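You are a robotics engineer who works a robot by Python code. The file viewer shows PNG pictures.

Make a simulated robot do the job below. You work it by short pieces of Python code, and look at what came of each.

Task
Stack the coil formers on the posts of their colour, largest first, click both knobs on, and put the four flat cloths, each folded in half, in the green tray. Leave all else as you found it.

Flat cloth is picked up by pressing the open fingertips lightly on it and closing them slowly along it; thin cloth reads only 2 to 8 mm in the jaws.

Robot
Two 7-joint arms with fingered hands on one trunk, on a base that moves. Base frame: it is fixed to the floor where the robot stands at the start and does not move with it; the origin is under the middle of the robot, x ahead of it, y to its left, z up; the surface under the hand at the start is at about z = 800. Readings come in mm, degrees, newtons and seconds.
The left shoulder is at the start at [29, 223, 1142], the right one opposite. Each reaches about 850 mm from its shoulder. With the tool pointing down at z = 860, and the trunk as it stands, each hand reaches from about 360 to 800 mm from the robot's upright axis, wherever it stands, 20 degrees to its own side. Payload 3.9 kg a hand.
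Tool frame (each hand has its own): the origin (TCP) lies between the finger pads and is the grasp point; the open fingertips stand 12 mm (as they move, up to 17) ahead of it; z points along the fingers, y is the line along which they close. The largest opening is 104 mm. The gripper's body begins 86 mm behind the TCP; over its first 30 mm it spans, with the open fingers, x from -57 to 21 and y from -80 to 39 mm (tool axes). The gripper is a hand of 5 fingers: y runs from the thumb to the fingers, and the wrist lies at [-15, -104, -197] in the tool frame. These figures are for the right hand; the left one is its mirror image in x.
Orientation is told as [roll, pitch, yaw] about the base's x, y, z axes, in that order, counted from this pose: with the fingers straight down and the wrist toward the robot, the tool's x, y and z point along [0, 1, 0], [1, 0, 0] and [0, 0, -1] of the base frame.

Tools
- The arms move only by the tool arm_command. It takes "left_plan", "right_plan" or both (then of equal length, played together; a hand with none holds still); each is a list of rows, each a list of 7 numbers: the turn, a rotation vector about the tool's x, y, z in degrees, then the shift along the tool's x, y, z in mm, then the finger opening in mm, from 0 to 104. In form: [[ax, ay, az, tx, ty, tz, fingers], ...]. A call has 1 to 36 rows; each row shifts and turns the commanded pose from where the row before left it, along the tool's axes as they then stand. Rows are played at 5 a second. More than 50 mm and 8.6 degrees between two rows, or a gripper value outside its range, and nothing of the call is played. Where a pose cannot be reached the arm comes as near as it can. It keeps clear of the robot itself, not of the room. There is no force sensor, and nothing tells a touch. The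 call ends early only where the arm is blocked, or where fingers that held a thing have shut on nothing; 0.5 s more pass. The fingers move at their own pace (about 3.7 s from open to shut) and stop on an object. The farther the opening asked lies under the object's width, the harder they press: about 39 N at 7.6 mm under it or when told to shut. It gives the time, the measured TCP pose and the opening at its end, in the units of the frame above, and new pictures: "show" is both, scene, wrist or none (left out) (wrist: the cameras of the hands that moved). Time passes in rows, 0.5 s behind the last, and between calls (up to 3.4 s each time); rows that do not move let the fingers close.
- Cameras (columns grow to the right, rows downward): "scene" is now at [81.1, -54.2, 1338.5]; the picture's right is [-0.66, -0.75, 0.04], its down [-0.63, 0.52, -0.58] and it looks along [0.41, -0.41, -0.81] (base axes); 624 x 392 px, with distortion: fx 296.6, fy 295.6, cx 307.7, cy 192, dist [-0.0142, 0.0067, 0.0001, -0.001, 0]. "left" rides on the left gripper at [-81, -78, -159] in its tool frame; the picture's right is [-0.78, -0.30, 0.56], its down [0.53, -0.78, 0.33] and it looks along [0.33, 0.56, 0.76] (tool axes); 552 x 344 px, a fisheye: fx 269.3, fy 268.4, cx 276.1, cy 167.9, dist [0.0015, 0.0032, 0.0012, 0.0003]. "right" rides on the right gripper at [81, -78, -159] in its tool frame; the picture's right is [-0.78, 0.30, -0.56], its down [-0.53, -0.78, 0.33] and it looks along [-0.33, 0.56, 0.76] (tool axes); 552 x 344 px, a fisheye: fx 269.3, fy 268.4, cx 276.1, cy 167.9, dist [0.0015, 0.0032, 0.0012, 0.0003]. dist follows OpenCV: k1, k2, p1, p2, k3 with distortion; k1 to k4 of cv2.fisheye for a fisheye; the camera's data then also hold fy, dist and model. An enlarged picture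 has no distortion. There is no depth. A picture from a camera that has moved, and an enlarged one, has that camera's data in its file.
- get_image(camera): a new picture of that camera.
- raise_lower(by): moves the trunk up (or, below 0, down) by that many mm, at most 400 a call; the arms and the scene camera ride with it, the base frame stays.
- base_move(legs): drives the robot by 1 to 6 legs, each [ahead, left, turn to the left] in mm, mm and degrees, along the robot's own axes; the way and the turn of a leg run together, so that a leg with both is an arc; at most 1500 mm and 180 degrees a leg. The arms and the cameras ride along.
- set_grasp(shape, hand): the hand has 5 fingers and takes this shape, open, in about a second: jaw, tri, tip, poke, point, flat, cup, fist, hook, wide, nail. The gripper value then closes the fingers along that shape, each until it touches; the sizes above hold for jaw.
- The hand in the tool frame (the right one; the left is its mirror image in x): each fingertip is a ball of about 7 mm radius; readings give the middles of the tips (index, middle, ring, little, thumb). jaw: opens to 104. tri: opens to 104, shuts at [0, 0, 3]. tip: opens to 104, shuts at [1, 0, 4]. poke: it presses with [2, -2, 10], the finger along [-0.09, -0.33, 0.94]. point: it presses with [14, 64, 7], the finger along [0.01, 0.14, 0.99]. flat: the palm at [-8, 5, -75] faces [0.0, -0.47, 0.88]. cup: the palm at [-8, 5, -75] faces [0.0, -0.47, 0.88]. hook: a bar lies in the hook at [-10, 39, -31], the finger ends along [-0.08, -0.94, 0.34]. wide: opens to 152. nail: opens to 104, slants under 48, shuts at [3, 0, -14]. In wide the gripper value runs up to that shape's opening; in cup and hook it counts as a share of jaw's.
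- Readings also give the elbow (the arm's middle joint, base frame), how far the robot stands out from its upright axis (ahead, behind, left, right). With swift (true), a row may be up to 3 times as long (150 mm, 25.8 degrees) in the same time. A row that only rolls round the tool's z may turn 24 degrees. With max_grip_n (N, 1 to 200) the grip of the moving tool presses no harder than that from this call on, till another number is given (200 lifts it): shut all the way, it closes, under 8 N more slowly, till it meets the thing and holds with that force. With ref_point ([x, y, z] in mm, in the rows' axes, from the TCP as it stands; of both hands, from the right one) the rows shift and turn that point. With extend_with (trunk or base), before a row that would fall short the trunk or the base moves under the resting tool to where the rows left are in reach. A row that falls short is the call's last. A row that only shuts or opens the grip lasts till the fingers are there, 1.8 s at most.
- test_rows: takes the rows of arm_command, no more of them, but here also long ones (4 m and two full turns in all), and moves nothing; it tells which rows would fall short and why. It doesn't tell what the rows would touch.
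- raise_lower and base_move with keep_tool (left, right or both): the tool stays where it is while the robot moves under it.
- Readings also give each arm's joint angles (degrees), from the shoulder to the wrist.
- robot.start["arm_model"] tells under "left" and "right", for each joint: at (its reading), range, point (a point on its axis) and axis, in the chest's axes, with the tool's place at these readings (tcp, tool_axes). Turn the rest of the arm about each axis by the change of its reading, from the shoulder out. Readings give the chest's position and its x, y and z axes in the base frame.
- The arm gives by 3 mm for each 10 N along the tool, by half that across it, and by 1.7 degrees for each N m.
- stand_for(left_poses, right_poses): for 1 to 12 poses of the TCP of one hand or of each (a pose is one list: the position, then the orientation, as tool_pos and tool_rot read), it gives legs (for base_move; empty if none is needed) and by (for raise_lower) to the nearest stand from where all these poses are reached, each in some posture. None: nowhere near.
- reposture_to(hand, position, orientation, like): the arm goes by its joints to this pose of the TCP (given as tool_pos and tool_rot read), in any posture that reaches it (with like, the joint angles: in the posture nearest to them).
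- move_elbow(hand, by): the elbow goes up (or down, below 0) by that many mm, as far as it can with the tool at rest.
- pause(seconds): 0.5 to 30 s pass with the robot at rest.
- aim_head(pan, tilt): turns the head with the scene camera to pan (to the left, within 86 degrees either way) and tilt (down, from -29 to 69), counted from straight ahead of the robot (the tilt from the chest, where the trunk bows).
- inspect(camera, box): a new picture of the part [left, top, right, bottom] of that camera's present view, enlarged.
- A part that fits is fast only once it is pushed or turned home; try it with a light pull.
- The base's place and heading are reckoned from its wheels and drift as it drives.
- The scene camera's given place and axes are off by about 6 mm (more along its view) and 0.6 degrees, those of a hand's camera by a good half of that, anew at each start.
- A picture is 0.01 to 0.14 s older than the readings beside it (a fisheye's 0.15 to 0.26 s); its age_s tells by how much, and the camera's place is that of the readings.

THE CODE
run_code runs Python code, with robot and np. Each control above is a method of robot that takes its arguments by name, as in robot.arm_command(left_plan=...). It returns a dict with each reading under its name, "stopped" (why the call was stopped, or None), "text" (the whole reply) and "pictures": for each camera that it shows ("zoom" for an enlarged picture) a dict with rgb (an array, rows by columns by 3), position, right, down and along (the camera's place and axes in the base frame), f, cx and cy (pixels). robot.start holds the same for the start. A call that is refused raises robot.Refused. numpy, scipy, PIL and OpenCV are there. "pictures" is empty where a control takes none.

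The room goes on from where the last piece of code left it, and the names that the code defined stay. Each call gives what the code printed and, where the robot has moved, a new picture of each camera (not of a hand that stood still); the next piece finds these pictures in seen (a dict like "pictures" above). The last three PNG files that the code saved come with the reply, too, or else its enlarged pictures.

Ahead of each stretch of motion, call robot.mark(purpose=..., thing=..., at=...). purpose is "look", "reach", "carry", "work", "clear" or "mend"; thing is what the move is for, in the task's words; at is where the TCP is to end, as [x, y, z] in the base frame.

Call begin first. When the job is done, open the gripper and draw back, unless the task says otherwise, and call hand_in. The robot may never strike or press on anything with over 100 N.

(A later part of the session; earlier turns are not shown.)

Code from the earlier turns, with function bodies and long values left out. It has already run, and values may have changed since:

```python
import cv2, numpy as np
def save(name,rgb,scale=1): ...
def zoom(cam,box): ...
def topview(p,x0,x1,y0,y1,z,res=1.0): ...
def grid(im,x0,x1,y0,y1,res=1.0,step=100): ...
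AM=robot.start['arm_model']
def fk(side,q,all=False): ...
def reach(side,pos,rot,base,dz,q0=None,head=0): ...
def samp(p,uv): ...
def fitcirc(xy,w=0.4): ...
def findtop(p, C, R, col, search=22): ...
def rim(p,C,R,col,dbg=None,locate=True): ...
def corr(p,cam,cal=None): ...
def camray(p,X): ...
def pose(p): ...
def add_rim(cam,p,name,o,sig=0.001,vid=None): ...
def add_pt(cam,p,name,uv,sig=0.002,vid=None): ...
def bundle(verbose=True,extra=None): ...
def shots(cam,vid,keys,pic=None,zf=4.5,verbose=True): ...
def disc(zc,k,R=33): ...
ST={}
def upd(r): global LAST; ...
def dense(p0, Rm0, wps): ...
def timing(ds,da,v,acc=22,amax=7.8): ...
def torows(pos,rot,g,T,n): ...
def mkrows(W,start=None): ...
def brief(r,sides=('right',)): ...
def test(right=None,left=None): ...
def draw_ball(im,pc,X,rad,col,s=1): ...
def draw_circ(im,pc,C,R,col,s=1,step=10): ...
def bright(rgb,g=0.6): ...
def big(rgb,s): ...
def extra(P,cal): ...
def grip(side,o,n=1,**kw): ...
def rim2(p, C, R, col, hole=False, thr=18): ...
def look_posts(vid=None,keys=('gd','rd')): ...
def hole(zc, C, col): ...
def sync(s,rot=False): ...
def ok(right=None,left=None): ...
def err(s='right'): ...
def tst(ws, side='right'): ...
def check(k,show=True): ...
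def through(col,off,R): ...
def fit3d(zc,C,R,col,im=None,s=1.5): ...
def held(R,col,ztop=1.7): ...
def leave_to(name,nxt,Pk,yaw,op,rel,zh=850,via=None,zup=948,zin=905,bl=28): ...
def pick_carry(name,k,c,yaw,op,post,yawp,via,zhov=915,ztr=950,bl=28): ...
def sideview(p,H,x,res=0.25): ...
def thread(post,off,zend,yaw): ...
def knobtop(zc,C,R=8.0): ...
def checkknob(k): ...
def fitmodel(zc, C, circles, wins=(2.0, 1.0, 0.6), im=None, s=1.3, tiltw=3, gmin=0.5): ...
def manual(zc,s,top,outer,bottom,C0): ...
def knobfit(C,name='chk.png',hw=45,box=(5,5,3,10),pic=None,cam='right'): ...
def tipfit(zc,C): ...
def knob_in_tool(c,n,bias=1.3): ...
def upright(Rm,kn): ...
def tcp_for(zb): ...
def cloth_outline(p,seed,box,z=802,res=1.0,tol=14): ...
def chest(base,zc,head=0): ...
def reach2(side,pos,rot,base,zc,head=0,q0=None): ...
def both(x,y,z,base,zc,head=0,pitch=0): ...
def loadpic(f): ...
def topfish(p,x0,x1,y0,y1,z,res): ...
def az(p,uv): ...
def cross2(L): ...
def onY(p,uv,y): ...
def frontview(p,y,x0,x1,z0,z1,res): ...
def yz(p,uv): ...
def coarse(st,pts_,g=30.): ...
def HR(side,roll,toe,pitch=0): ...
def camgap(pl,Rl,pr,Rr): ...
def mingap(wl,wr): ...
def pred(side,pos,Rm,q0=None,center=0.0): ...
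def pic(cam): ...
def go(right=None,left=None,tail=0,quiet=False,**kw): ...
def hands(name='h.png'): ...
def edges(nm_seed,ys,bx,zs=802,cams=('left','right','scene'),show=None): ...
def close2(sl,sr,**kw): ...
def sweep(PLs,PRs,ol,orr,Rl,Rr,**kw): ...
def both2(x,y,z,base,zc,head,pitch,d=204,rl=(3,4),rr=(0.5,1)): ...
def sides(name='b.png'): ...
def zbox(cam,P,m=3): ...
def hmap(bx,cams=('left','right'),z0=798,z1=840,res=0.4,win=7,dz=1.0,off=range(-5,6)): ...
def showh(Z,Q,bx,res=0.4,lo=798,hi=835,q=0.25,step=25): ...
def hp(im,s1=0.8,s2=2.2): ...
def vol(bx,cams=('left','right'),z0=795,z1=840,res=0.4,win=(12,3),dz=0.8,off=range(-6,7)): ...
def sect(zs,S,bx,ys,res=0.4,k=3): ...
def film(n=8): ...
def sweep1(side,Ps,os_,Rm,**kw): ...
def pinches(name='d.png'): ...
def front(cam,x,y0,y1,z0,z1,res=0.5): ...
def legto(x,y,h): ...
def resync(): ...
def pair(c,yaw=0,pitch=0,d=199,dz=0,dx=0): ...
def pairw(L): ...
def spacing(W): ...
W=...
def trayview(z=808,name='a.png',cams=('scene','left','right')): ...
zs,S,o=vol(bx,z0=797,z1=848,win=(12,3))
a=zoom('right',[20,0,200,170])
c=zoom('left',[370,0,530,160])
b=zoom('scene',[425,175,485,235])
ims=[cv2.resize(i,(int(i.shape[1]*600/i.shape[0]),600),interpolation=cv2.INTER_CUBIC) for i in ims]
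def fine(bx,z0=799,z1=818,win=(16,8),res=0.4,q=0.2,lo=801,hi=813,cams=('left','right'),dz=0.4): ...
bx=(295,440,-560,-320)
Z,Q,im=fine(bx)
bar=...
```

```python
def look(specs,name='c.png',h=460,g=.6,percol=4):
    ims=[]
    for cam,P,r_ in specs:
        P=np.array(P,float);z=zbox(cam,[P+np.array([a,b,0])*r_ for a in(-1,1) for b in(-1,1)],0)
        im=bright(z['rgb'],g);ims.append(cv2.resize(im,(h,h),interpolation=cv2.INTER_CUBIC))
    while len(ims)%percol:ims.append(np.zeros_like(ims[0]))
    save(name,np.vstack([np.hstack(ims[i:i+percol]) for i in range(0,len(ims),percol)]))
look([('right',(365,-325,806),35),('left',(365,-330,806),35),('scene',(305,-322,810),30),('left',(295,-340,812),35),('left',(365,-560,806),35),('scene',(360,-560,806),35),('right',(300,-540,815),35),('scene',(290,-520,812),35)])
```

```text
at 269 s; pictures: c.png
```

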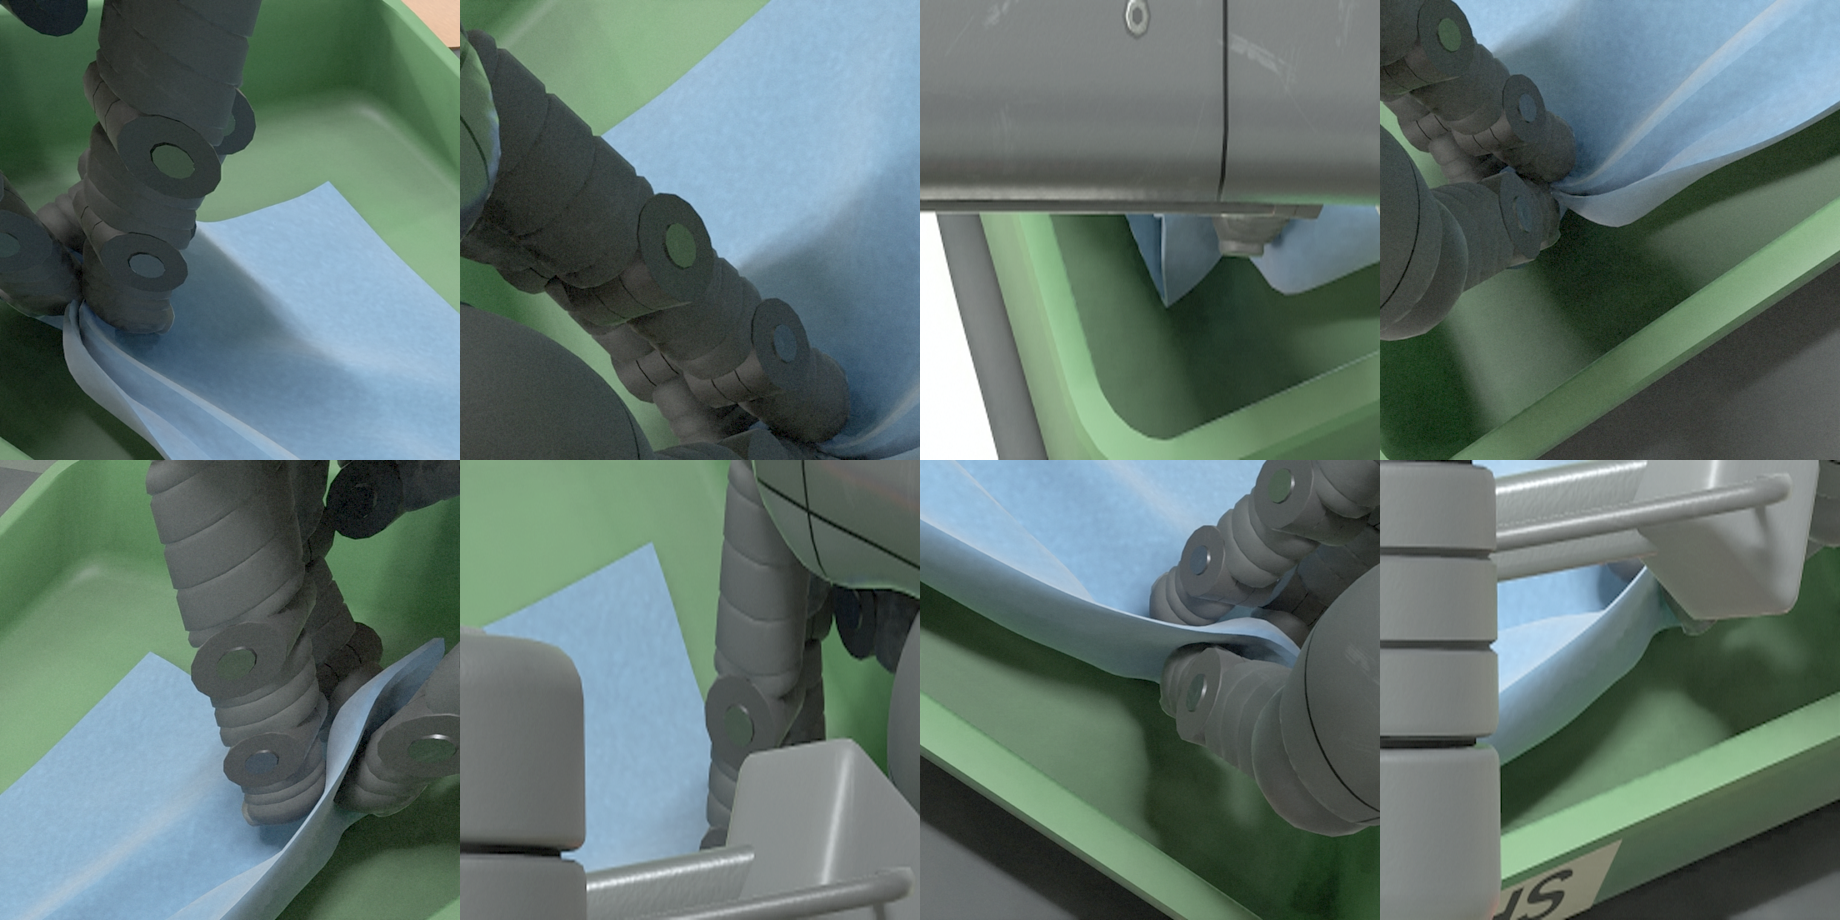

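```python
robot.mark(purpose='clear',thing='blue cloth',at=[285,-536,905])
W=pairw([((308,-437,837),dict(pitch=4),18,1.3,1),((287,-437,866),dict(pitch=4),24,9,1),((285,-437,905),dict(pitch=0),30,16,0)])
if ok(**W): go(**W)
trayview()
p=pic('scene');save('s.png',bright(p['rgb'],.8),2)
```

```text
right err [-1.  -0.3  0.4] left err [-1.1 -0.1  0.5] rows 11 t 272.3 stopped: None
  right [284.0, -536.8, 905.4] [0.2, -0.1, 6.8] open 28.3 q [53.7, 47.1, -61.5, 78.2, 75.0, -49.0, -13.8] elbow [-118.0, -525.0, 1137.0] 
   tips [[9.1, 22.1, 4.0], [-8.8, 22.7, 4.1], [-24.9, -6.9, -55.6], [-36.8, -8.5, -61.6], [-0.2, -23.1, 2.8]]
  left [283.9, -337.6, 905.5] [0.1, -0.2, -6.9] open 27.9 q [62.8, -3.7, -87.7, 78.8, 26.4, -97.7, 102.8] elbow [276.0, -20.0, 1121.0] 
   tips [[-8.9, 22.7, 4.7], [8.7, 21.9, 3.8], [25.8, -7.2, -55.6], [35.8, -7.3, -61.5], [-0.1, -22.8, 3.0]]
  !! ["left joints allow a turn about the tool's z of: [160.0, -40.0]", "right joints allow a turn about the tool's z of: [160.0, -70.0]"]
at 272 s; pictures: scene, right, left, a.png, s.png
```

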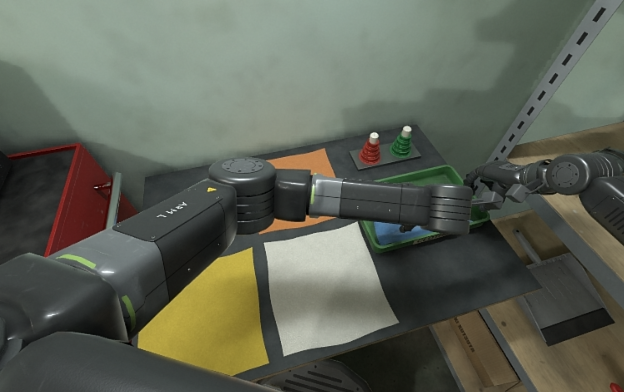

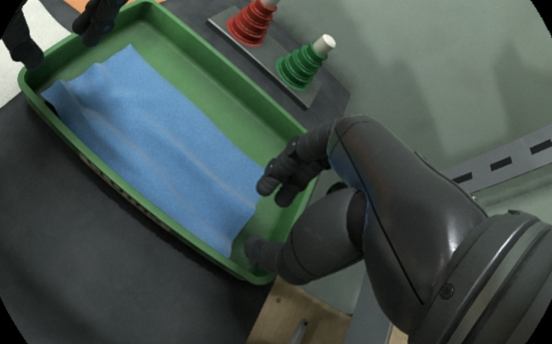

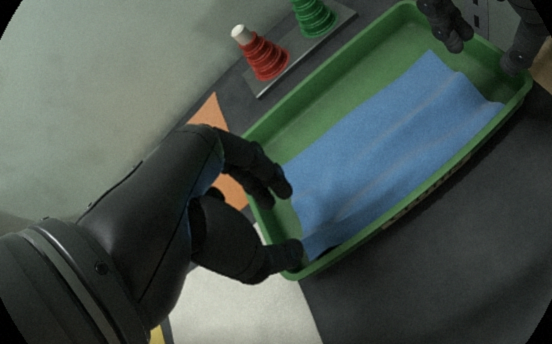

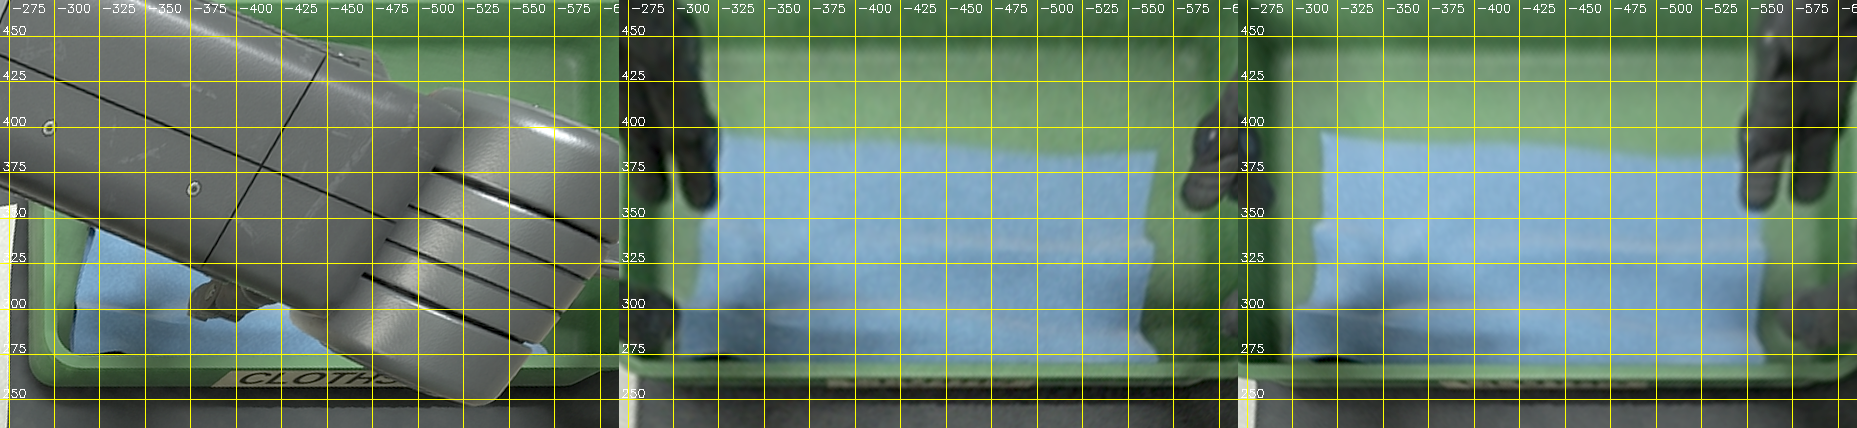

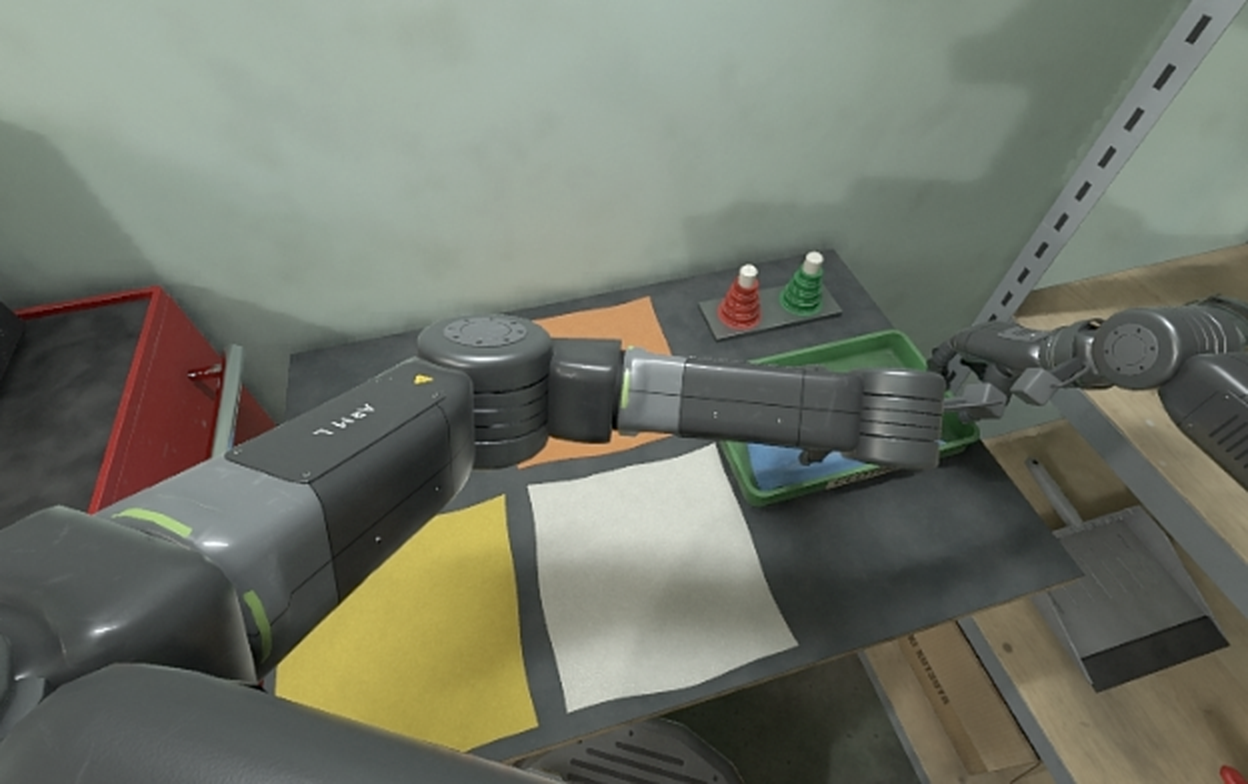

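```python
look([('scene',(300,-322,810),42),('right',(330,-322,810),70),('left',(330,-560,810),70)],h=620,percol=3)
bx=(255,405,-560,-320)
zs,S,o=vol(bx,z0=797,z1=848,win=(12,3));print(o)
ims=sect(zs,S,bx,[-345,-390,-420,-450,-490,-540],k=3)
save('d.png',np.vstack([np.hstack(ims[i:i+2]) for i in(0,2,4)]))
```

```text
-1
at 272 s; pictures: c.png, d.png
```

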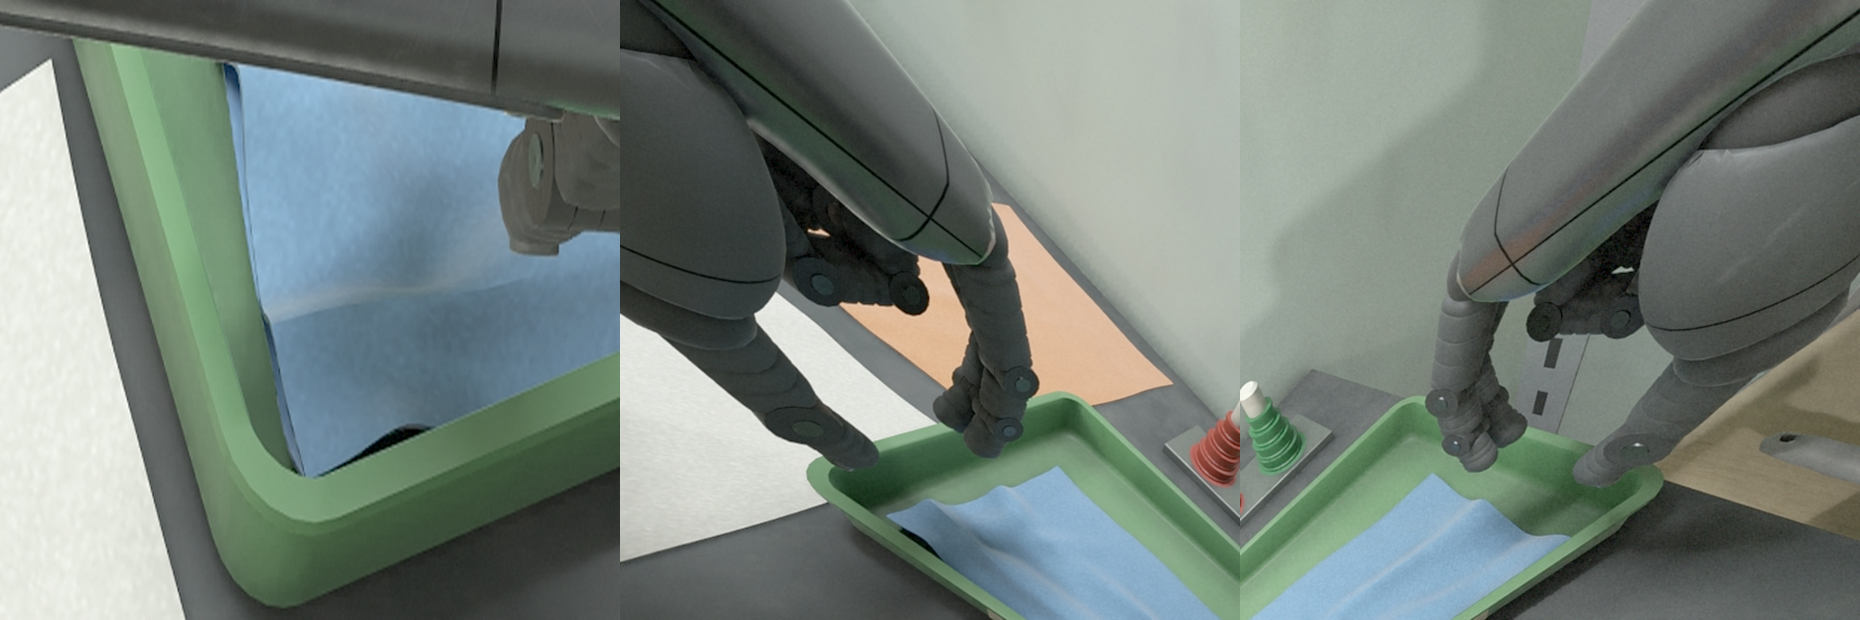

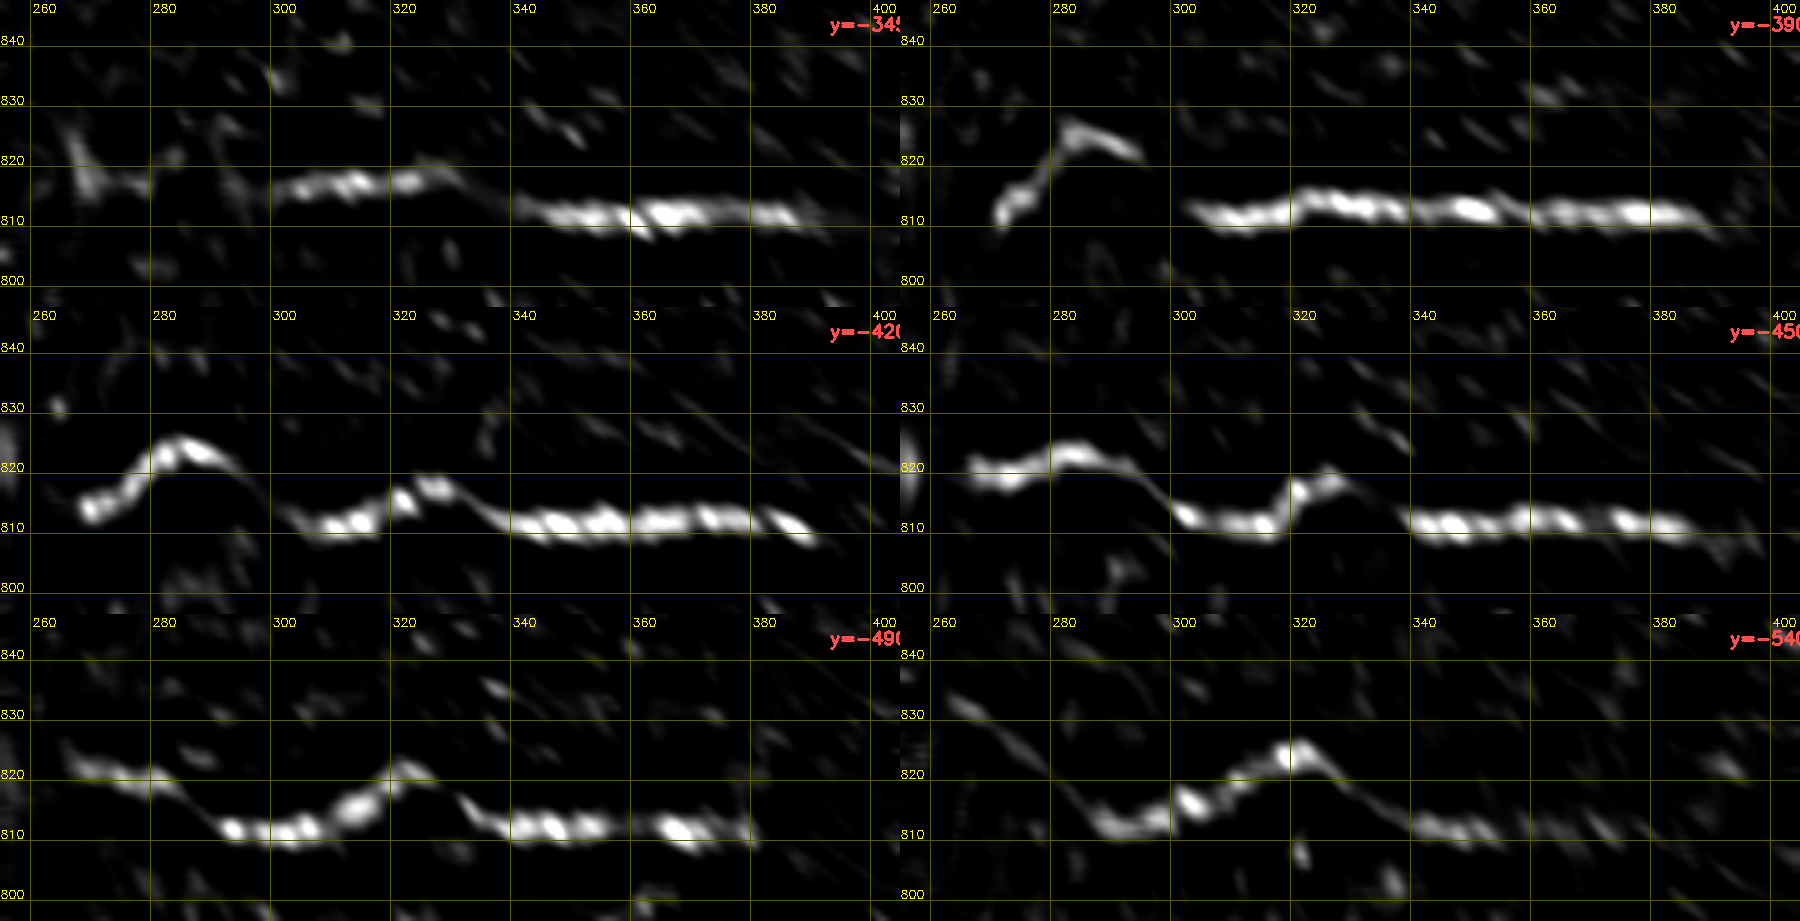

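```python
TL,TRr=6.0,6.0
W=pairw([((330,-380,912),dict(d=201),45,35,1),((440,-215,895),dict(d=204),58,42,1),((515,-150,850),dict(d=204),58,30,1),((519,-149,822),dict(d=204),58,14,0)])
print(ok(**W),spacing(W))
for s in W:
    q=ST[s]['q']
    for w in W[s]:
        q,e,P_=pred(s,w[0],w[1],q);print(s,q.round(),P_[3].round(),P_[5].round())
```

```text
right hand would fall short: row 13, 14 (row 13: the arm is stretched; short by 10.0 mm and 0.0 degrees; the last pose is in reach with the trunk moved by -150.0 mm; with extend_with the robot looks for a place from which the rows are in reach)
left fingertips at the last pose, as now bent (base frame): [[539.0, -58.0, 819.0], [541.0, -41.0, 819.0], [514.0, -22.0, 879.0], [514.0, -11.0, 885.0], [495.0, -45.0, 820.0]]
right fingertips at the last pose, as now bent (base frame): [[539.0, -240.0, 819.0], [541.0, -258.0, 819.0], [514.0, -277.0, 878.0], [514.0, -289.0, 885.0], [495.0, -254.0, 820.0]]
False [(199, 51), (200, 51), (201, 50), (202, 51), (202, 52), (203, 52), (204, 53), (204, 53), (204, 53), (204, 53), (204, 53), (204, 53), (204, 53), (204, 53)]
left [ 63.   8. -86.  89.  27. -98. 102.] [ 314.   37. 1123.] [ 228. -254. 1109.]
left [ 62.  40. -86. 104.  28. -83.  94.] [ 344.  211. 1145.] [ 338.  -87. 1092.]
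left [ 59.  47. -87.  93.  28. -65.  87.] [ 335.  253. 1148.] [ 413.  -22. 1047.]
left [ 57.  45. -87.  88.  26. -61.  88.] [ 332.  245. 1136.] [ 417.  -21. 1019.]
right [ 57.  40. -64.  79.  66. -51.  -2.] [ -75. -512. 1130.] [ 228. -506. 1109.]
right [ 60.  13. -70.  65.  50. -52.  15.] [  45. -420. 1114.] [ 338. -343. 1092.]
right [ 64. -16. -68.  16.  58. -37.  -5.] [ 125. -276. 1141.] [ 413. -278. 1047.]
right [  66.  -14. -101.   19.   86.  -30.    1.] [ 120. -287. 1135.] [ 397. -275. 1012.]
at 272 s; pictures: scene
```

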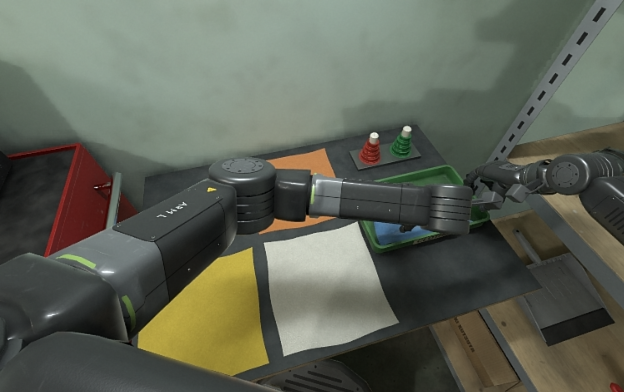

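```python
p=pic('scene');bx=(70,390,-310,10)
z=zbox('scene',[[x,y,802] for x in bx[:2] for y in bx[2:]])
save('c.png',grid(bright(topview(z,*bx,803,0.4),.9),*bx,0.4,25))
W=pairw([((270,-380,912),dict(d=201),45,30,1),((236,-190,895),dict(d=204),58,38,1),((231,-148,860),dict(d=204),58,25,1),((231,-148,822),dict(d=204),58,14,0)])
print(ok(**W),spacing(W))
for s in W:
    q=ST[s]['q']
    for w in W[s]:
        q,e,P_=pred(s,w[0],w[1],q);print(s,q.round(),P_[3].round(),P_[5].round())
print(AM['left']['range'])
```

```text
True [(199, 51), (200, 51), (201, 51), (202, 51), (202, 52), (203, 52), (204, 53), (204, 53), (204, 53), (204, 53), (204, 53), (204, 53), (204, 53)]
left [  61.    4.  -88.   95.   26. -105.  108.] [ 298.   20. 1110.] [ 168. -254. 1109.]
left [  53.   31.  -97.  132.   17. -112.  118.] [ 322.  175. 1093.] [ 134.  -62. 1092.]
left [  50.   38. -103.  133.    9. -107.  121.] [ 314.  218. 1090.] [ 129.  -20. 1057.]
left [  47.   37. -106.  127.    6. -102.  122.] [ 306.  219. 1079.] [ 129.  -20. 1019.]
right [ 52.  50. -64.  92.  65. -49.   2.] [-133. -529. 1137.] [ 168. -506. 1109.]
right [ 44.  41. -70. 117.  33. -63.  38.] [-112. -496. 1084.] [ 134. -318. 1092.]
right [ 39.  35. -73. 115.  23. -64.  42.] [-103. -471. 1056.] [ 129. -276. 1057.]
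right [ 36.  34. -74. 110.  20. -58.  42.] [-109. -462. 1044.] [ 129. -276. 1019.]
[[-66.0, 170.0], [-23.0, 147.0], [-147.0, 147.0], [2.0, 144.0], [-164.0, 164.0], [-115.0, 115.0], [-172.0, 172.0]]
at 272 s; pictures: scene, c.png
```

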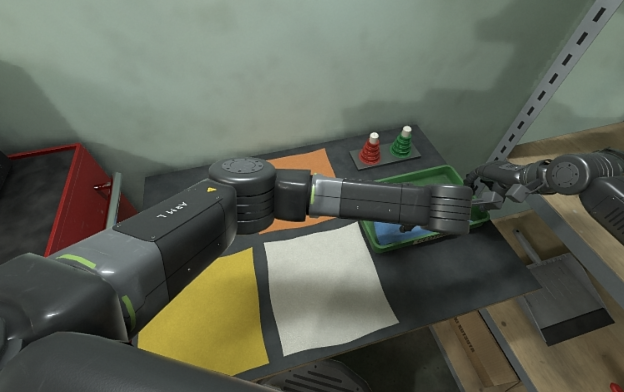

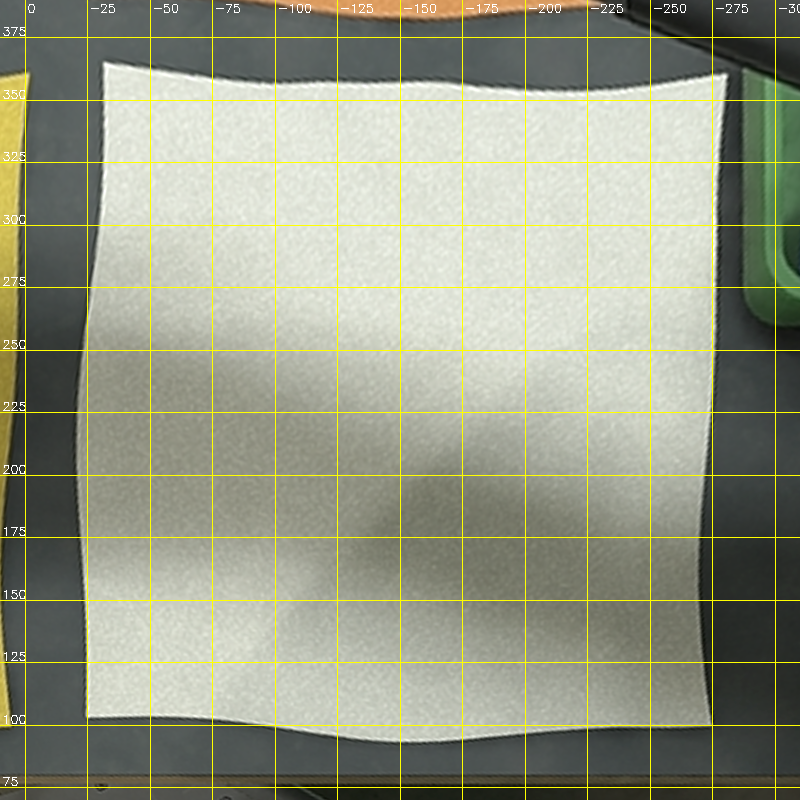

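```python
def two(L):
    wl=[];wr=[]
    for (pl,Rl),(pr,Rr),g,v,b in L:
        wl.append((np.array(pl,float),Rl,g,v,b));wr.append((np.array(pr,float),Rr,g,v,b))
    return dict(left=wl,right=wr)
RL_=HR('left',0,6.5,-0.6);RR_=HR('right',0,5,0.3)
W=two([(*pair((272,-380,908),pitch=-3,d=201),45,30,1),(*pair((242,-195,885),pitch=-3,d=204),58,38,1),(((234,-46,852),RL_),((228,-249,852),RR_),58,25,1),(((233.5,-45.5,821),RL_),((228,-249,821),RR_),58,12,0)])
print(spacing(W))
robot.mark(purpose='reach',thing='white cloth',at=[228,-249,813])
if ok(**W): go(**W)
edges(None,None,(70,390,-310,10));sides()
```

```text
[(199, 51), (200, 51), (201, 51), (202, 51), (202, 52), (203, 52), (204, 53), (204, 53), (203, 52), (203, 52), (203, 52), (203, 52), (204, 52)]
right err [-0.9 -1.7 -0.2] left err [-0.7 -0.1  0.6] rows 13 t 276.1 stopped: None
  right [227.1, -250.7, 820.8] [0.0, 0.4, 5.0] open 56.5 q [32.4, 33.6, -70.1, 110.2, 19.3, -60.2, 39.3] elbow [-120.0, -451.0, 1034.0] 
   tips [[9.1, 35.8, 4.6], [-8.9, 35.7, 4.3], [-24.9, -6.9, -55.6], [-36.8, -8.5, -61.6], [-0.6, -36.1, 2.7]]
  left [232.8, -45.6, 821.6] [0.0, -0.7, -6.5] open 55.9 q [48.1, 36.9, -107.0, 126.9, 5.4, -101.7, 122.3] elbow [307.0, 217.0, 1082.0] 
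   tips [[-9.6, 36.5, 4.1], [7.8, 36.1, 3.6], [25.8, -7.2, -55.6], [35.8, -7.3, -61.5], [0.3, -36.6, 3.4]]
  !! ["left joints allow a turn about the tool's z of: [100.0, -50.0]", "right joints allow a turn about the tool's z of: [90.0, -210.0]"]
at 276 s; pictures: scene, right, left, a.png, b.png
```

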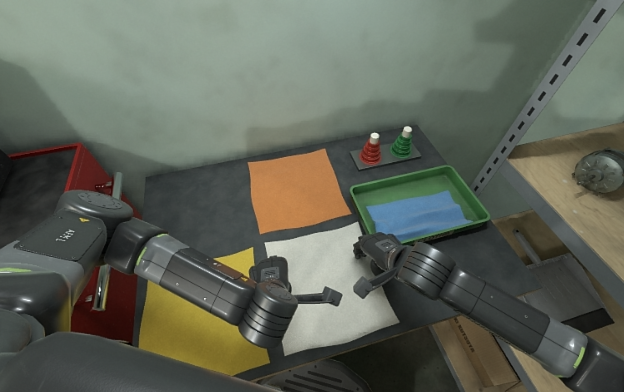

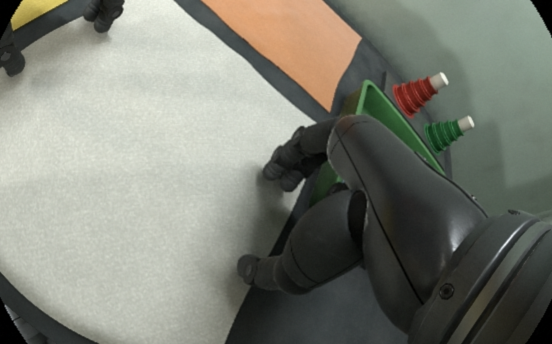

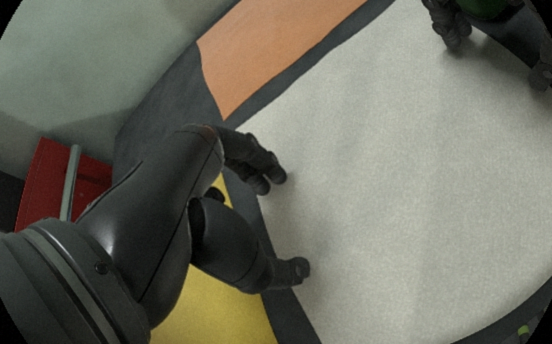

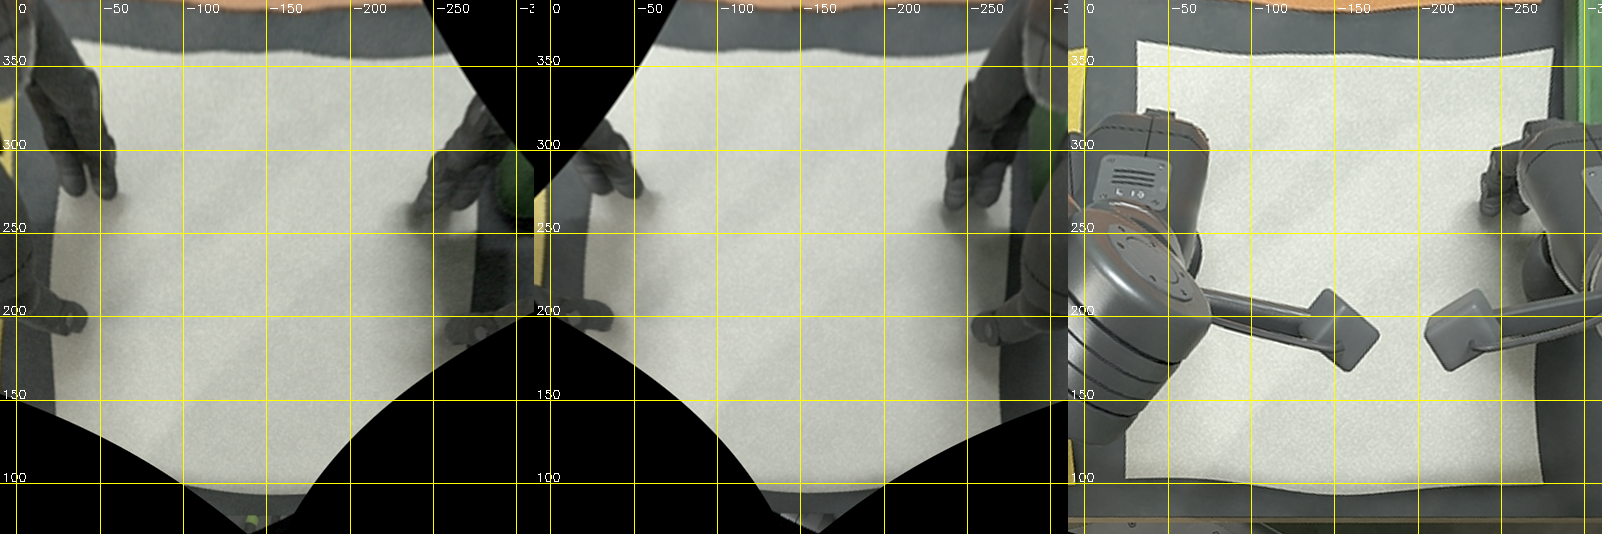

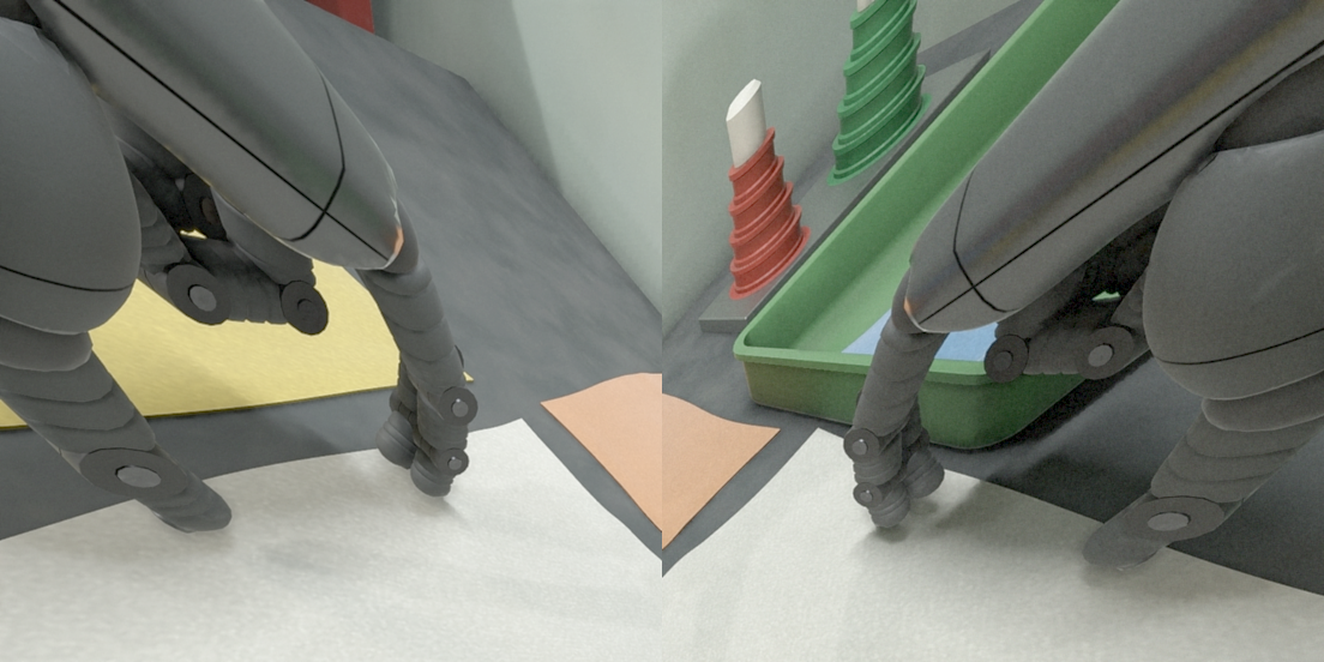

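```python
EZ={s:err(s)[2] for s in('left','right')}
def force(): return {s:round((err(s)[2]-EZ[s])/0.3,1) for s in EZ}
go(left=[((234,-45.5,812.8-1.35-EZ['left']),RL_,58,5,0)],right=[((228.5,-248.5,812.8-1.35-EZ['right']),RR_,58,5,0)])
print(force())
```

```text
right err [-0.9 -0.7  1. ] left err [-0.9 -0.2  1.8] rows 3 t 277.1 stopped: None
  right [227.6, -249.2, 812.6] [0.0, 0.2, 5.0] open 56.5 q [31.7, 33.1, -70.3, 108.8, 18.3, -58.9, 39.3] elbow [-121.0, -448.0, 1031.0] 
   tips [[9.1, 35.8, 4.6], [-8.9, 35.7, 4.3], [-24.9, -6.9, -55.6], [-36.8, -8.5, -61.6], [-0.6, -36.1, 2.7]]
  left [233.1, -45.7, 812.6] [-0.1, -0.6, -6.6] open 56.5 q [47.3, 36.8, -107.2, 125.3, 4.7, -100.2, 122.4] elbow [305.0, 218.0, 1080.0] 
   tips [[-9.6, 36.5, 4.1], [9.0, 36.2, 4.3], [25.8, -7.2, -55.6], [35.8, -7.3, -61.5], [1.8, -36.4, 3.2]]
  !! ["left joints allow a turn about the tool's z of: [100.0, -50.0]", "right joints allow a turn about the tool's z of: [100.0, -210.0]"]
{'left': np.float64(3.8), 'right': np.float64(3.8)}
at 277 s; pictures: scene, right, left
```

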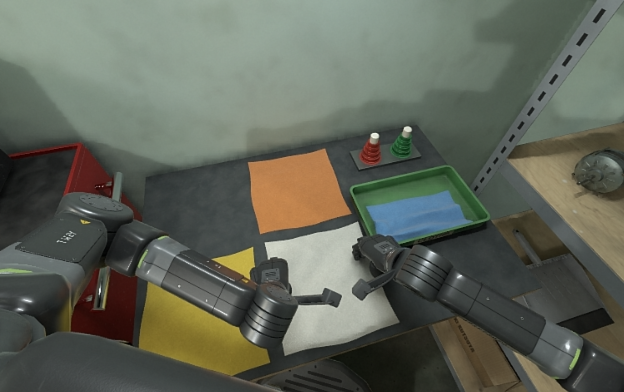

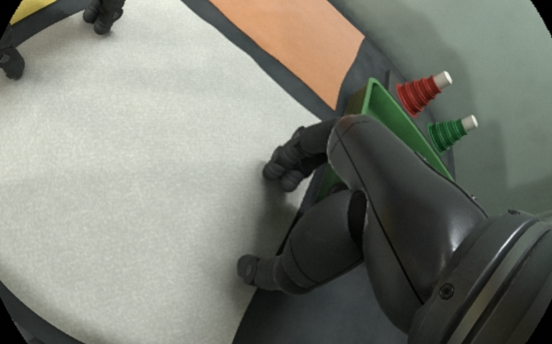

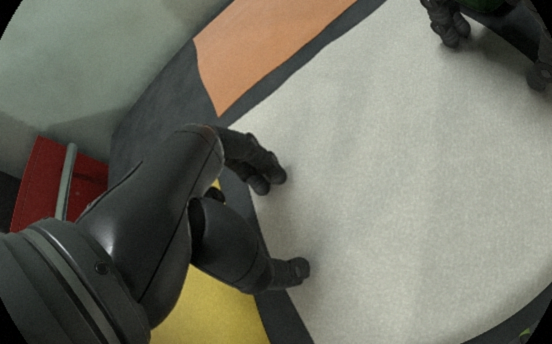

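```python
robot.mark(purpose='work',thing='white cloth',at=[228,-249,813])
close2([0],[0],max_grip_n=7)
edges(None,None,(70,390,-310,10));pinches()
```

```text
t 281.1 stopped: None
  left [232.8, -45.5, 811.7] [-0.1, -0.7, -6.6] open 4.8 q [47.3, 36.7, -107.3, 125.2, 4.5, -100.2, 122.5] elbow [305.0, 218.0, 1079.0] 
   tips [[-8.2, -3.6, 1.3], [9.3, 3.4, 2.2], [25.6, -6.9, -59.7], [36.5, -6.6, -66.0], [0.5, -16.5, 2.3]]
  right [227.7, -248.4, 814.0] [0.1, 0.3, 5.1] open 0.0 q [31.8, 33.1, -70.3, 109.0, 18.6, -59.1, 39.2] elbow [-121.0, -449.0, 1031.0] 
   tips [[10.3, 2.5, 4.6], [-8.6, 2.7, 5.1], [-24.5, -6.3, -64.2], [-36.5, -6.8, -69.4], [0.4, -7.7, 3.8]]
  !! ["left joints allow a turn about the tool's z of: [100.0, -50.0]", "right joints allow a turn about the tool's z of: [100.0, -210.0]"]
err [-1.2  0.   0.9] [-0.8  0.1  2.4]
at 281 s; pictures: scene, right, left, a.png, d.png
```

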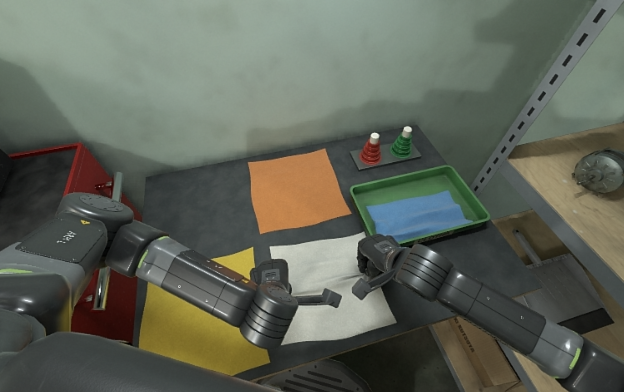

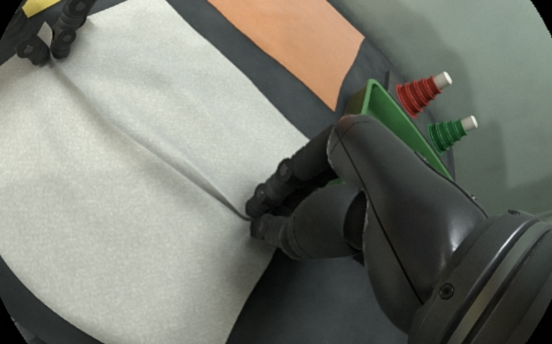

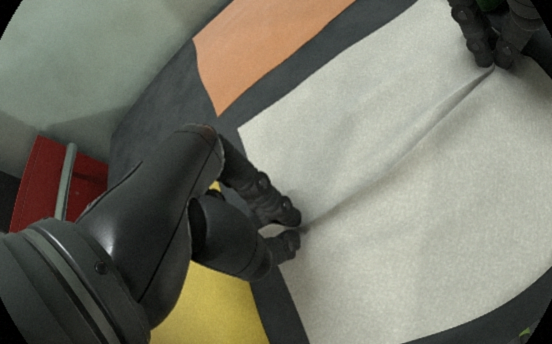

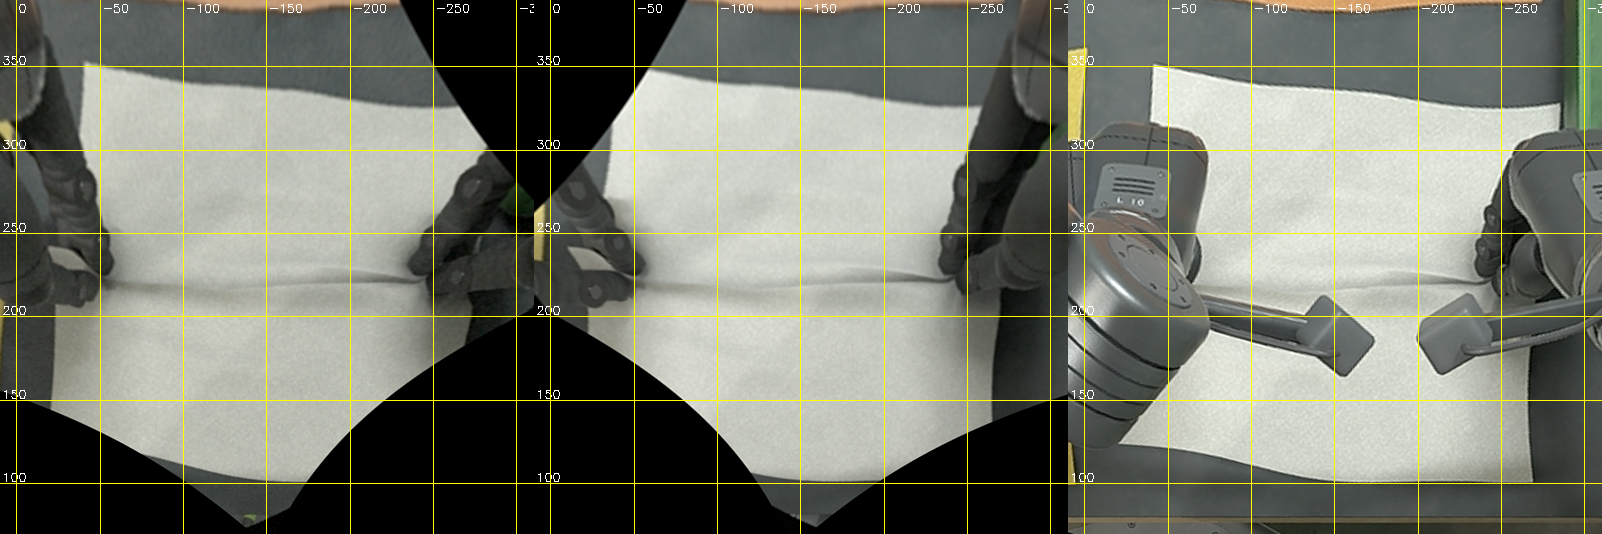

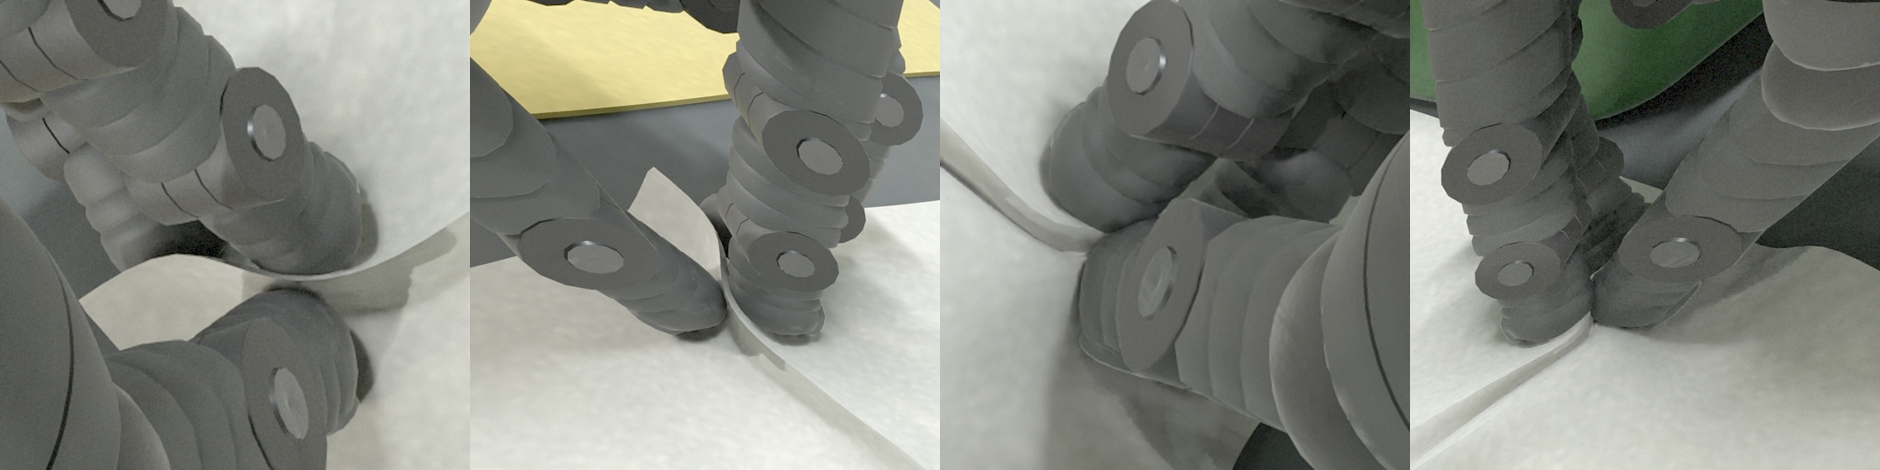

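```python
robot.mark(purpose='mend',thing='white cloth',at=[216,-249,842])
RR_=HR('right',0,5,-0.2)
wl=[((234,-45.5,822),RL_,0,5,1),((234,-46,853),RL_,0,6,0)]
wr=[((228,-249,822),RR_,12,5,1),((218,-247,842),RR_,48,6,0)]
print(mingap(wl,wr))
if ok(left=wl,right=wr): go(left=wl,right=wr,max_grip_n=10)
edges(None,None,(70,390,-310,10));sides()
bx=(150,300,-270,-60)
zs,S,o=vol(bx,z1=850,win=(12,3));print(o)
ims=sect(zs,S,bx,[-90,-140,-180,-205,-225,-245],k=3)
save('c.png',np.vstack([np.hstack(ims[i:i+2]) for i in(0,2,4)]))
```

```text
51.55139151142478
right err [-1.3 -1.9 -0.2] left err [-0.3 -0.4  1. ] rows 8 t 283.1 stopped: None
  right [216.7, -248.9, 841.8] [-0.1, -0.2, 5.0] open 46.0 q [32.2, 35.3, -69.1, 115.3, 19.3, -63.2, 40.0] elbow [-127.0, -457.0, 1038.0] 
   tips [[8.8, 30.9, 4.8], [-8.4, 31.4, 3.6], [-25.0, -6.4, -54.8], [-36.6, -7.7, -62.3], [0.0, -31.7, 3.5]]
  left [233.7, -46.4, 854.0] [0.0, -0.7, -6.5] open 0.8 q [50.4, 37.5, -104.7, 132.0, 8.6, -105.8, 121.0] elbow [314.0, 217.0, 1092.0] 
   tips [[-7.5, -2.9, 2.8], [9.1, 0.7, 2.1], [25.2, -4.8, -63.9], [36.2, -5.1, -69.7], [0.2, -13.7, 1.7]]
  !! ["left joints allow a turn about the tool's z of: [100.0, -40.0]", "right joints allow a turn about the tool's z of: [90.0, -220.0]"]
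-2
at 283 s; pictures: scene, right, left, a.png, b.png, c.png
```

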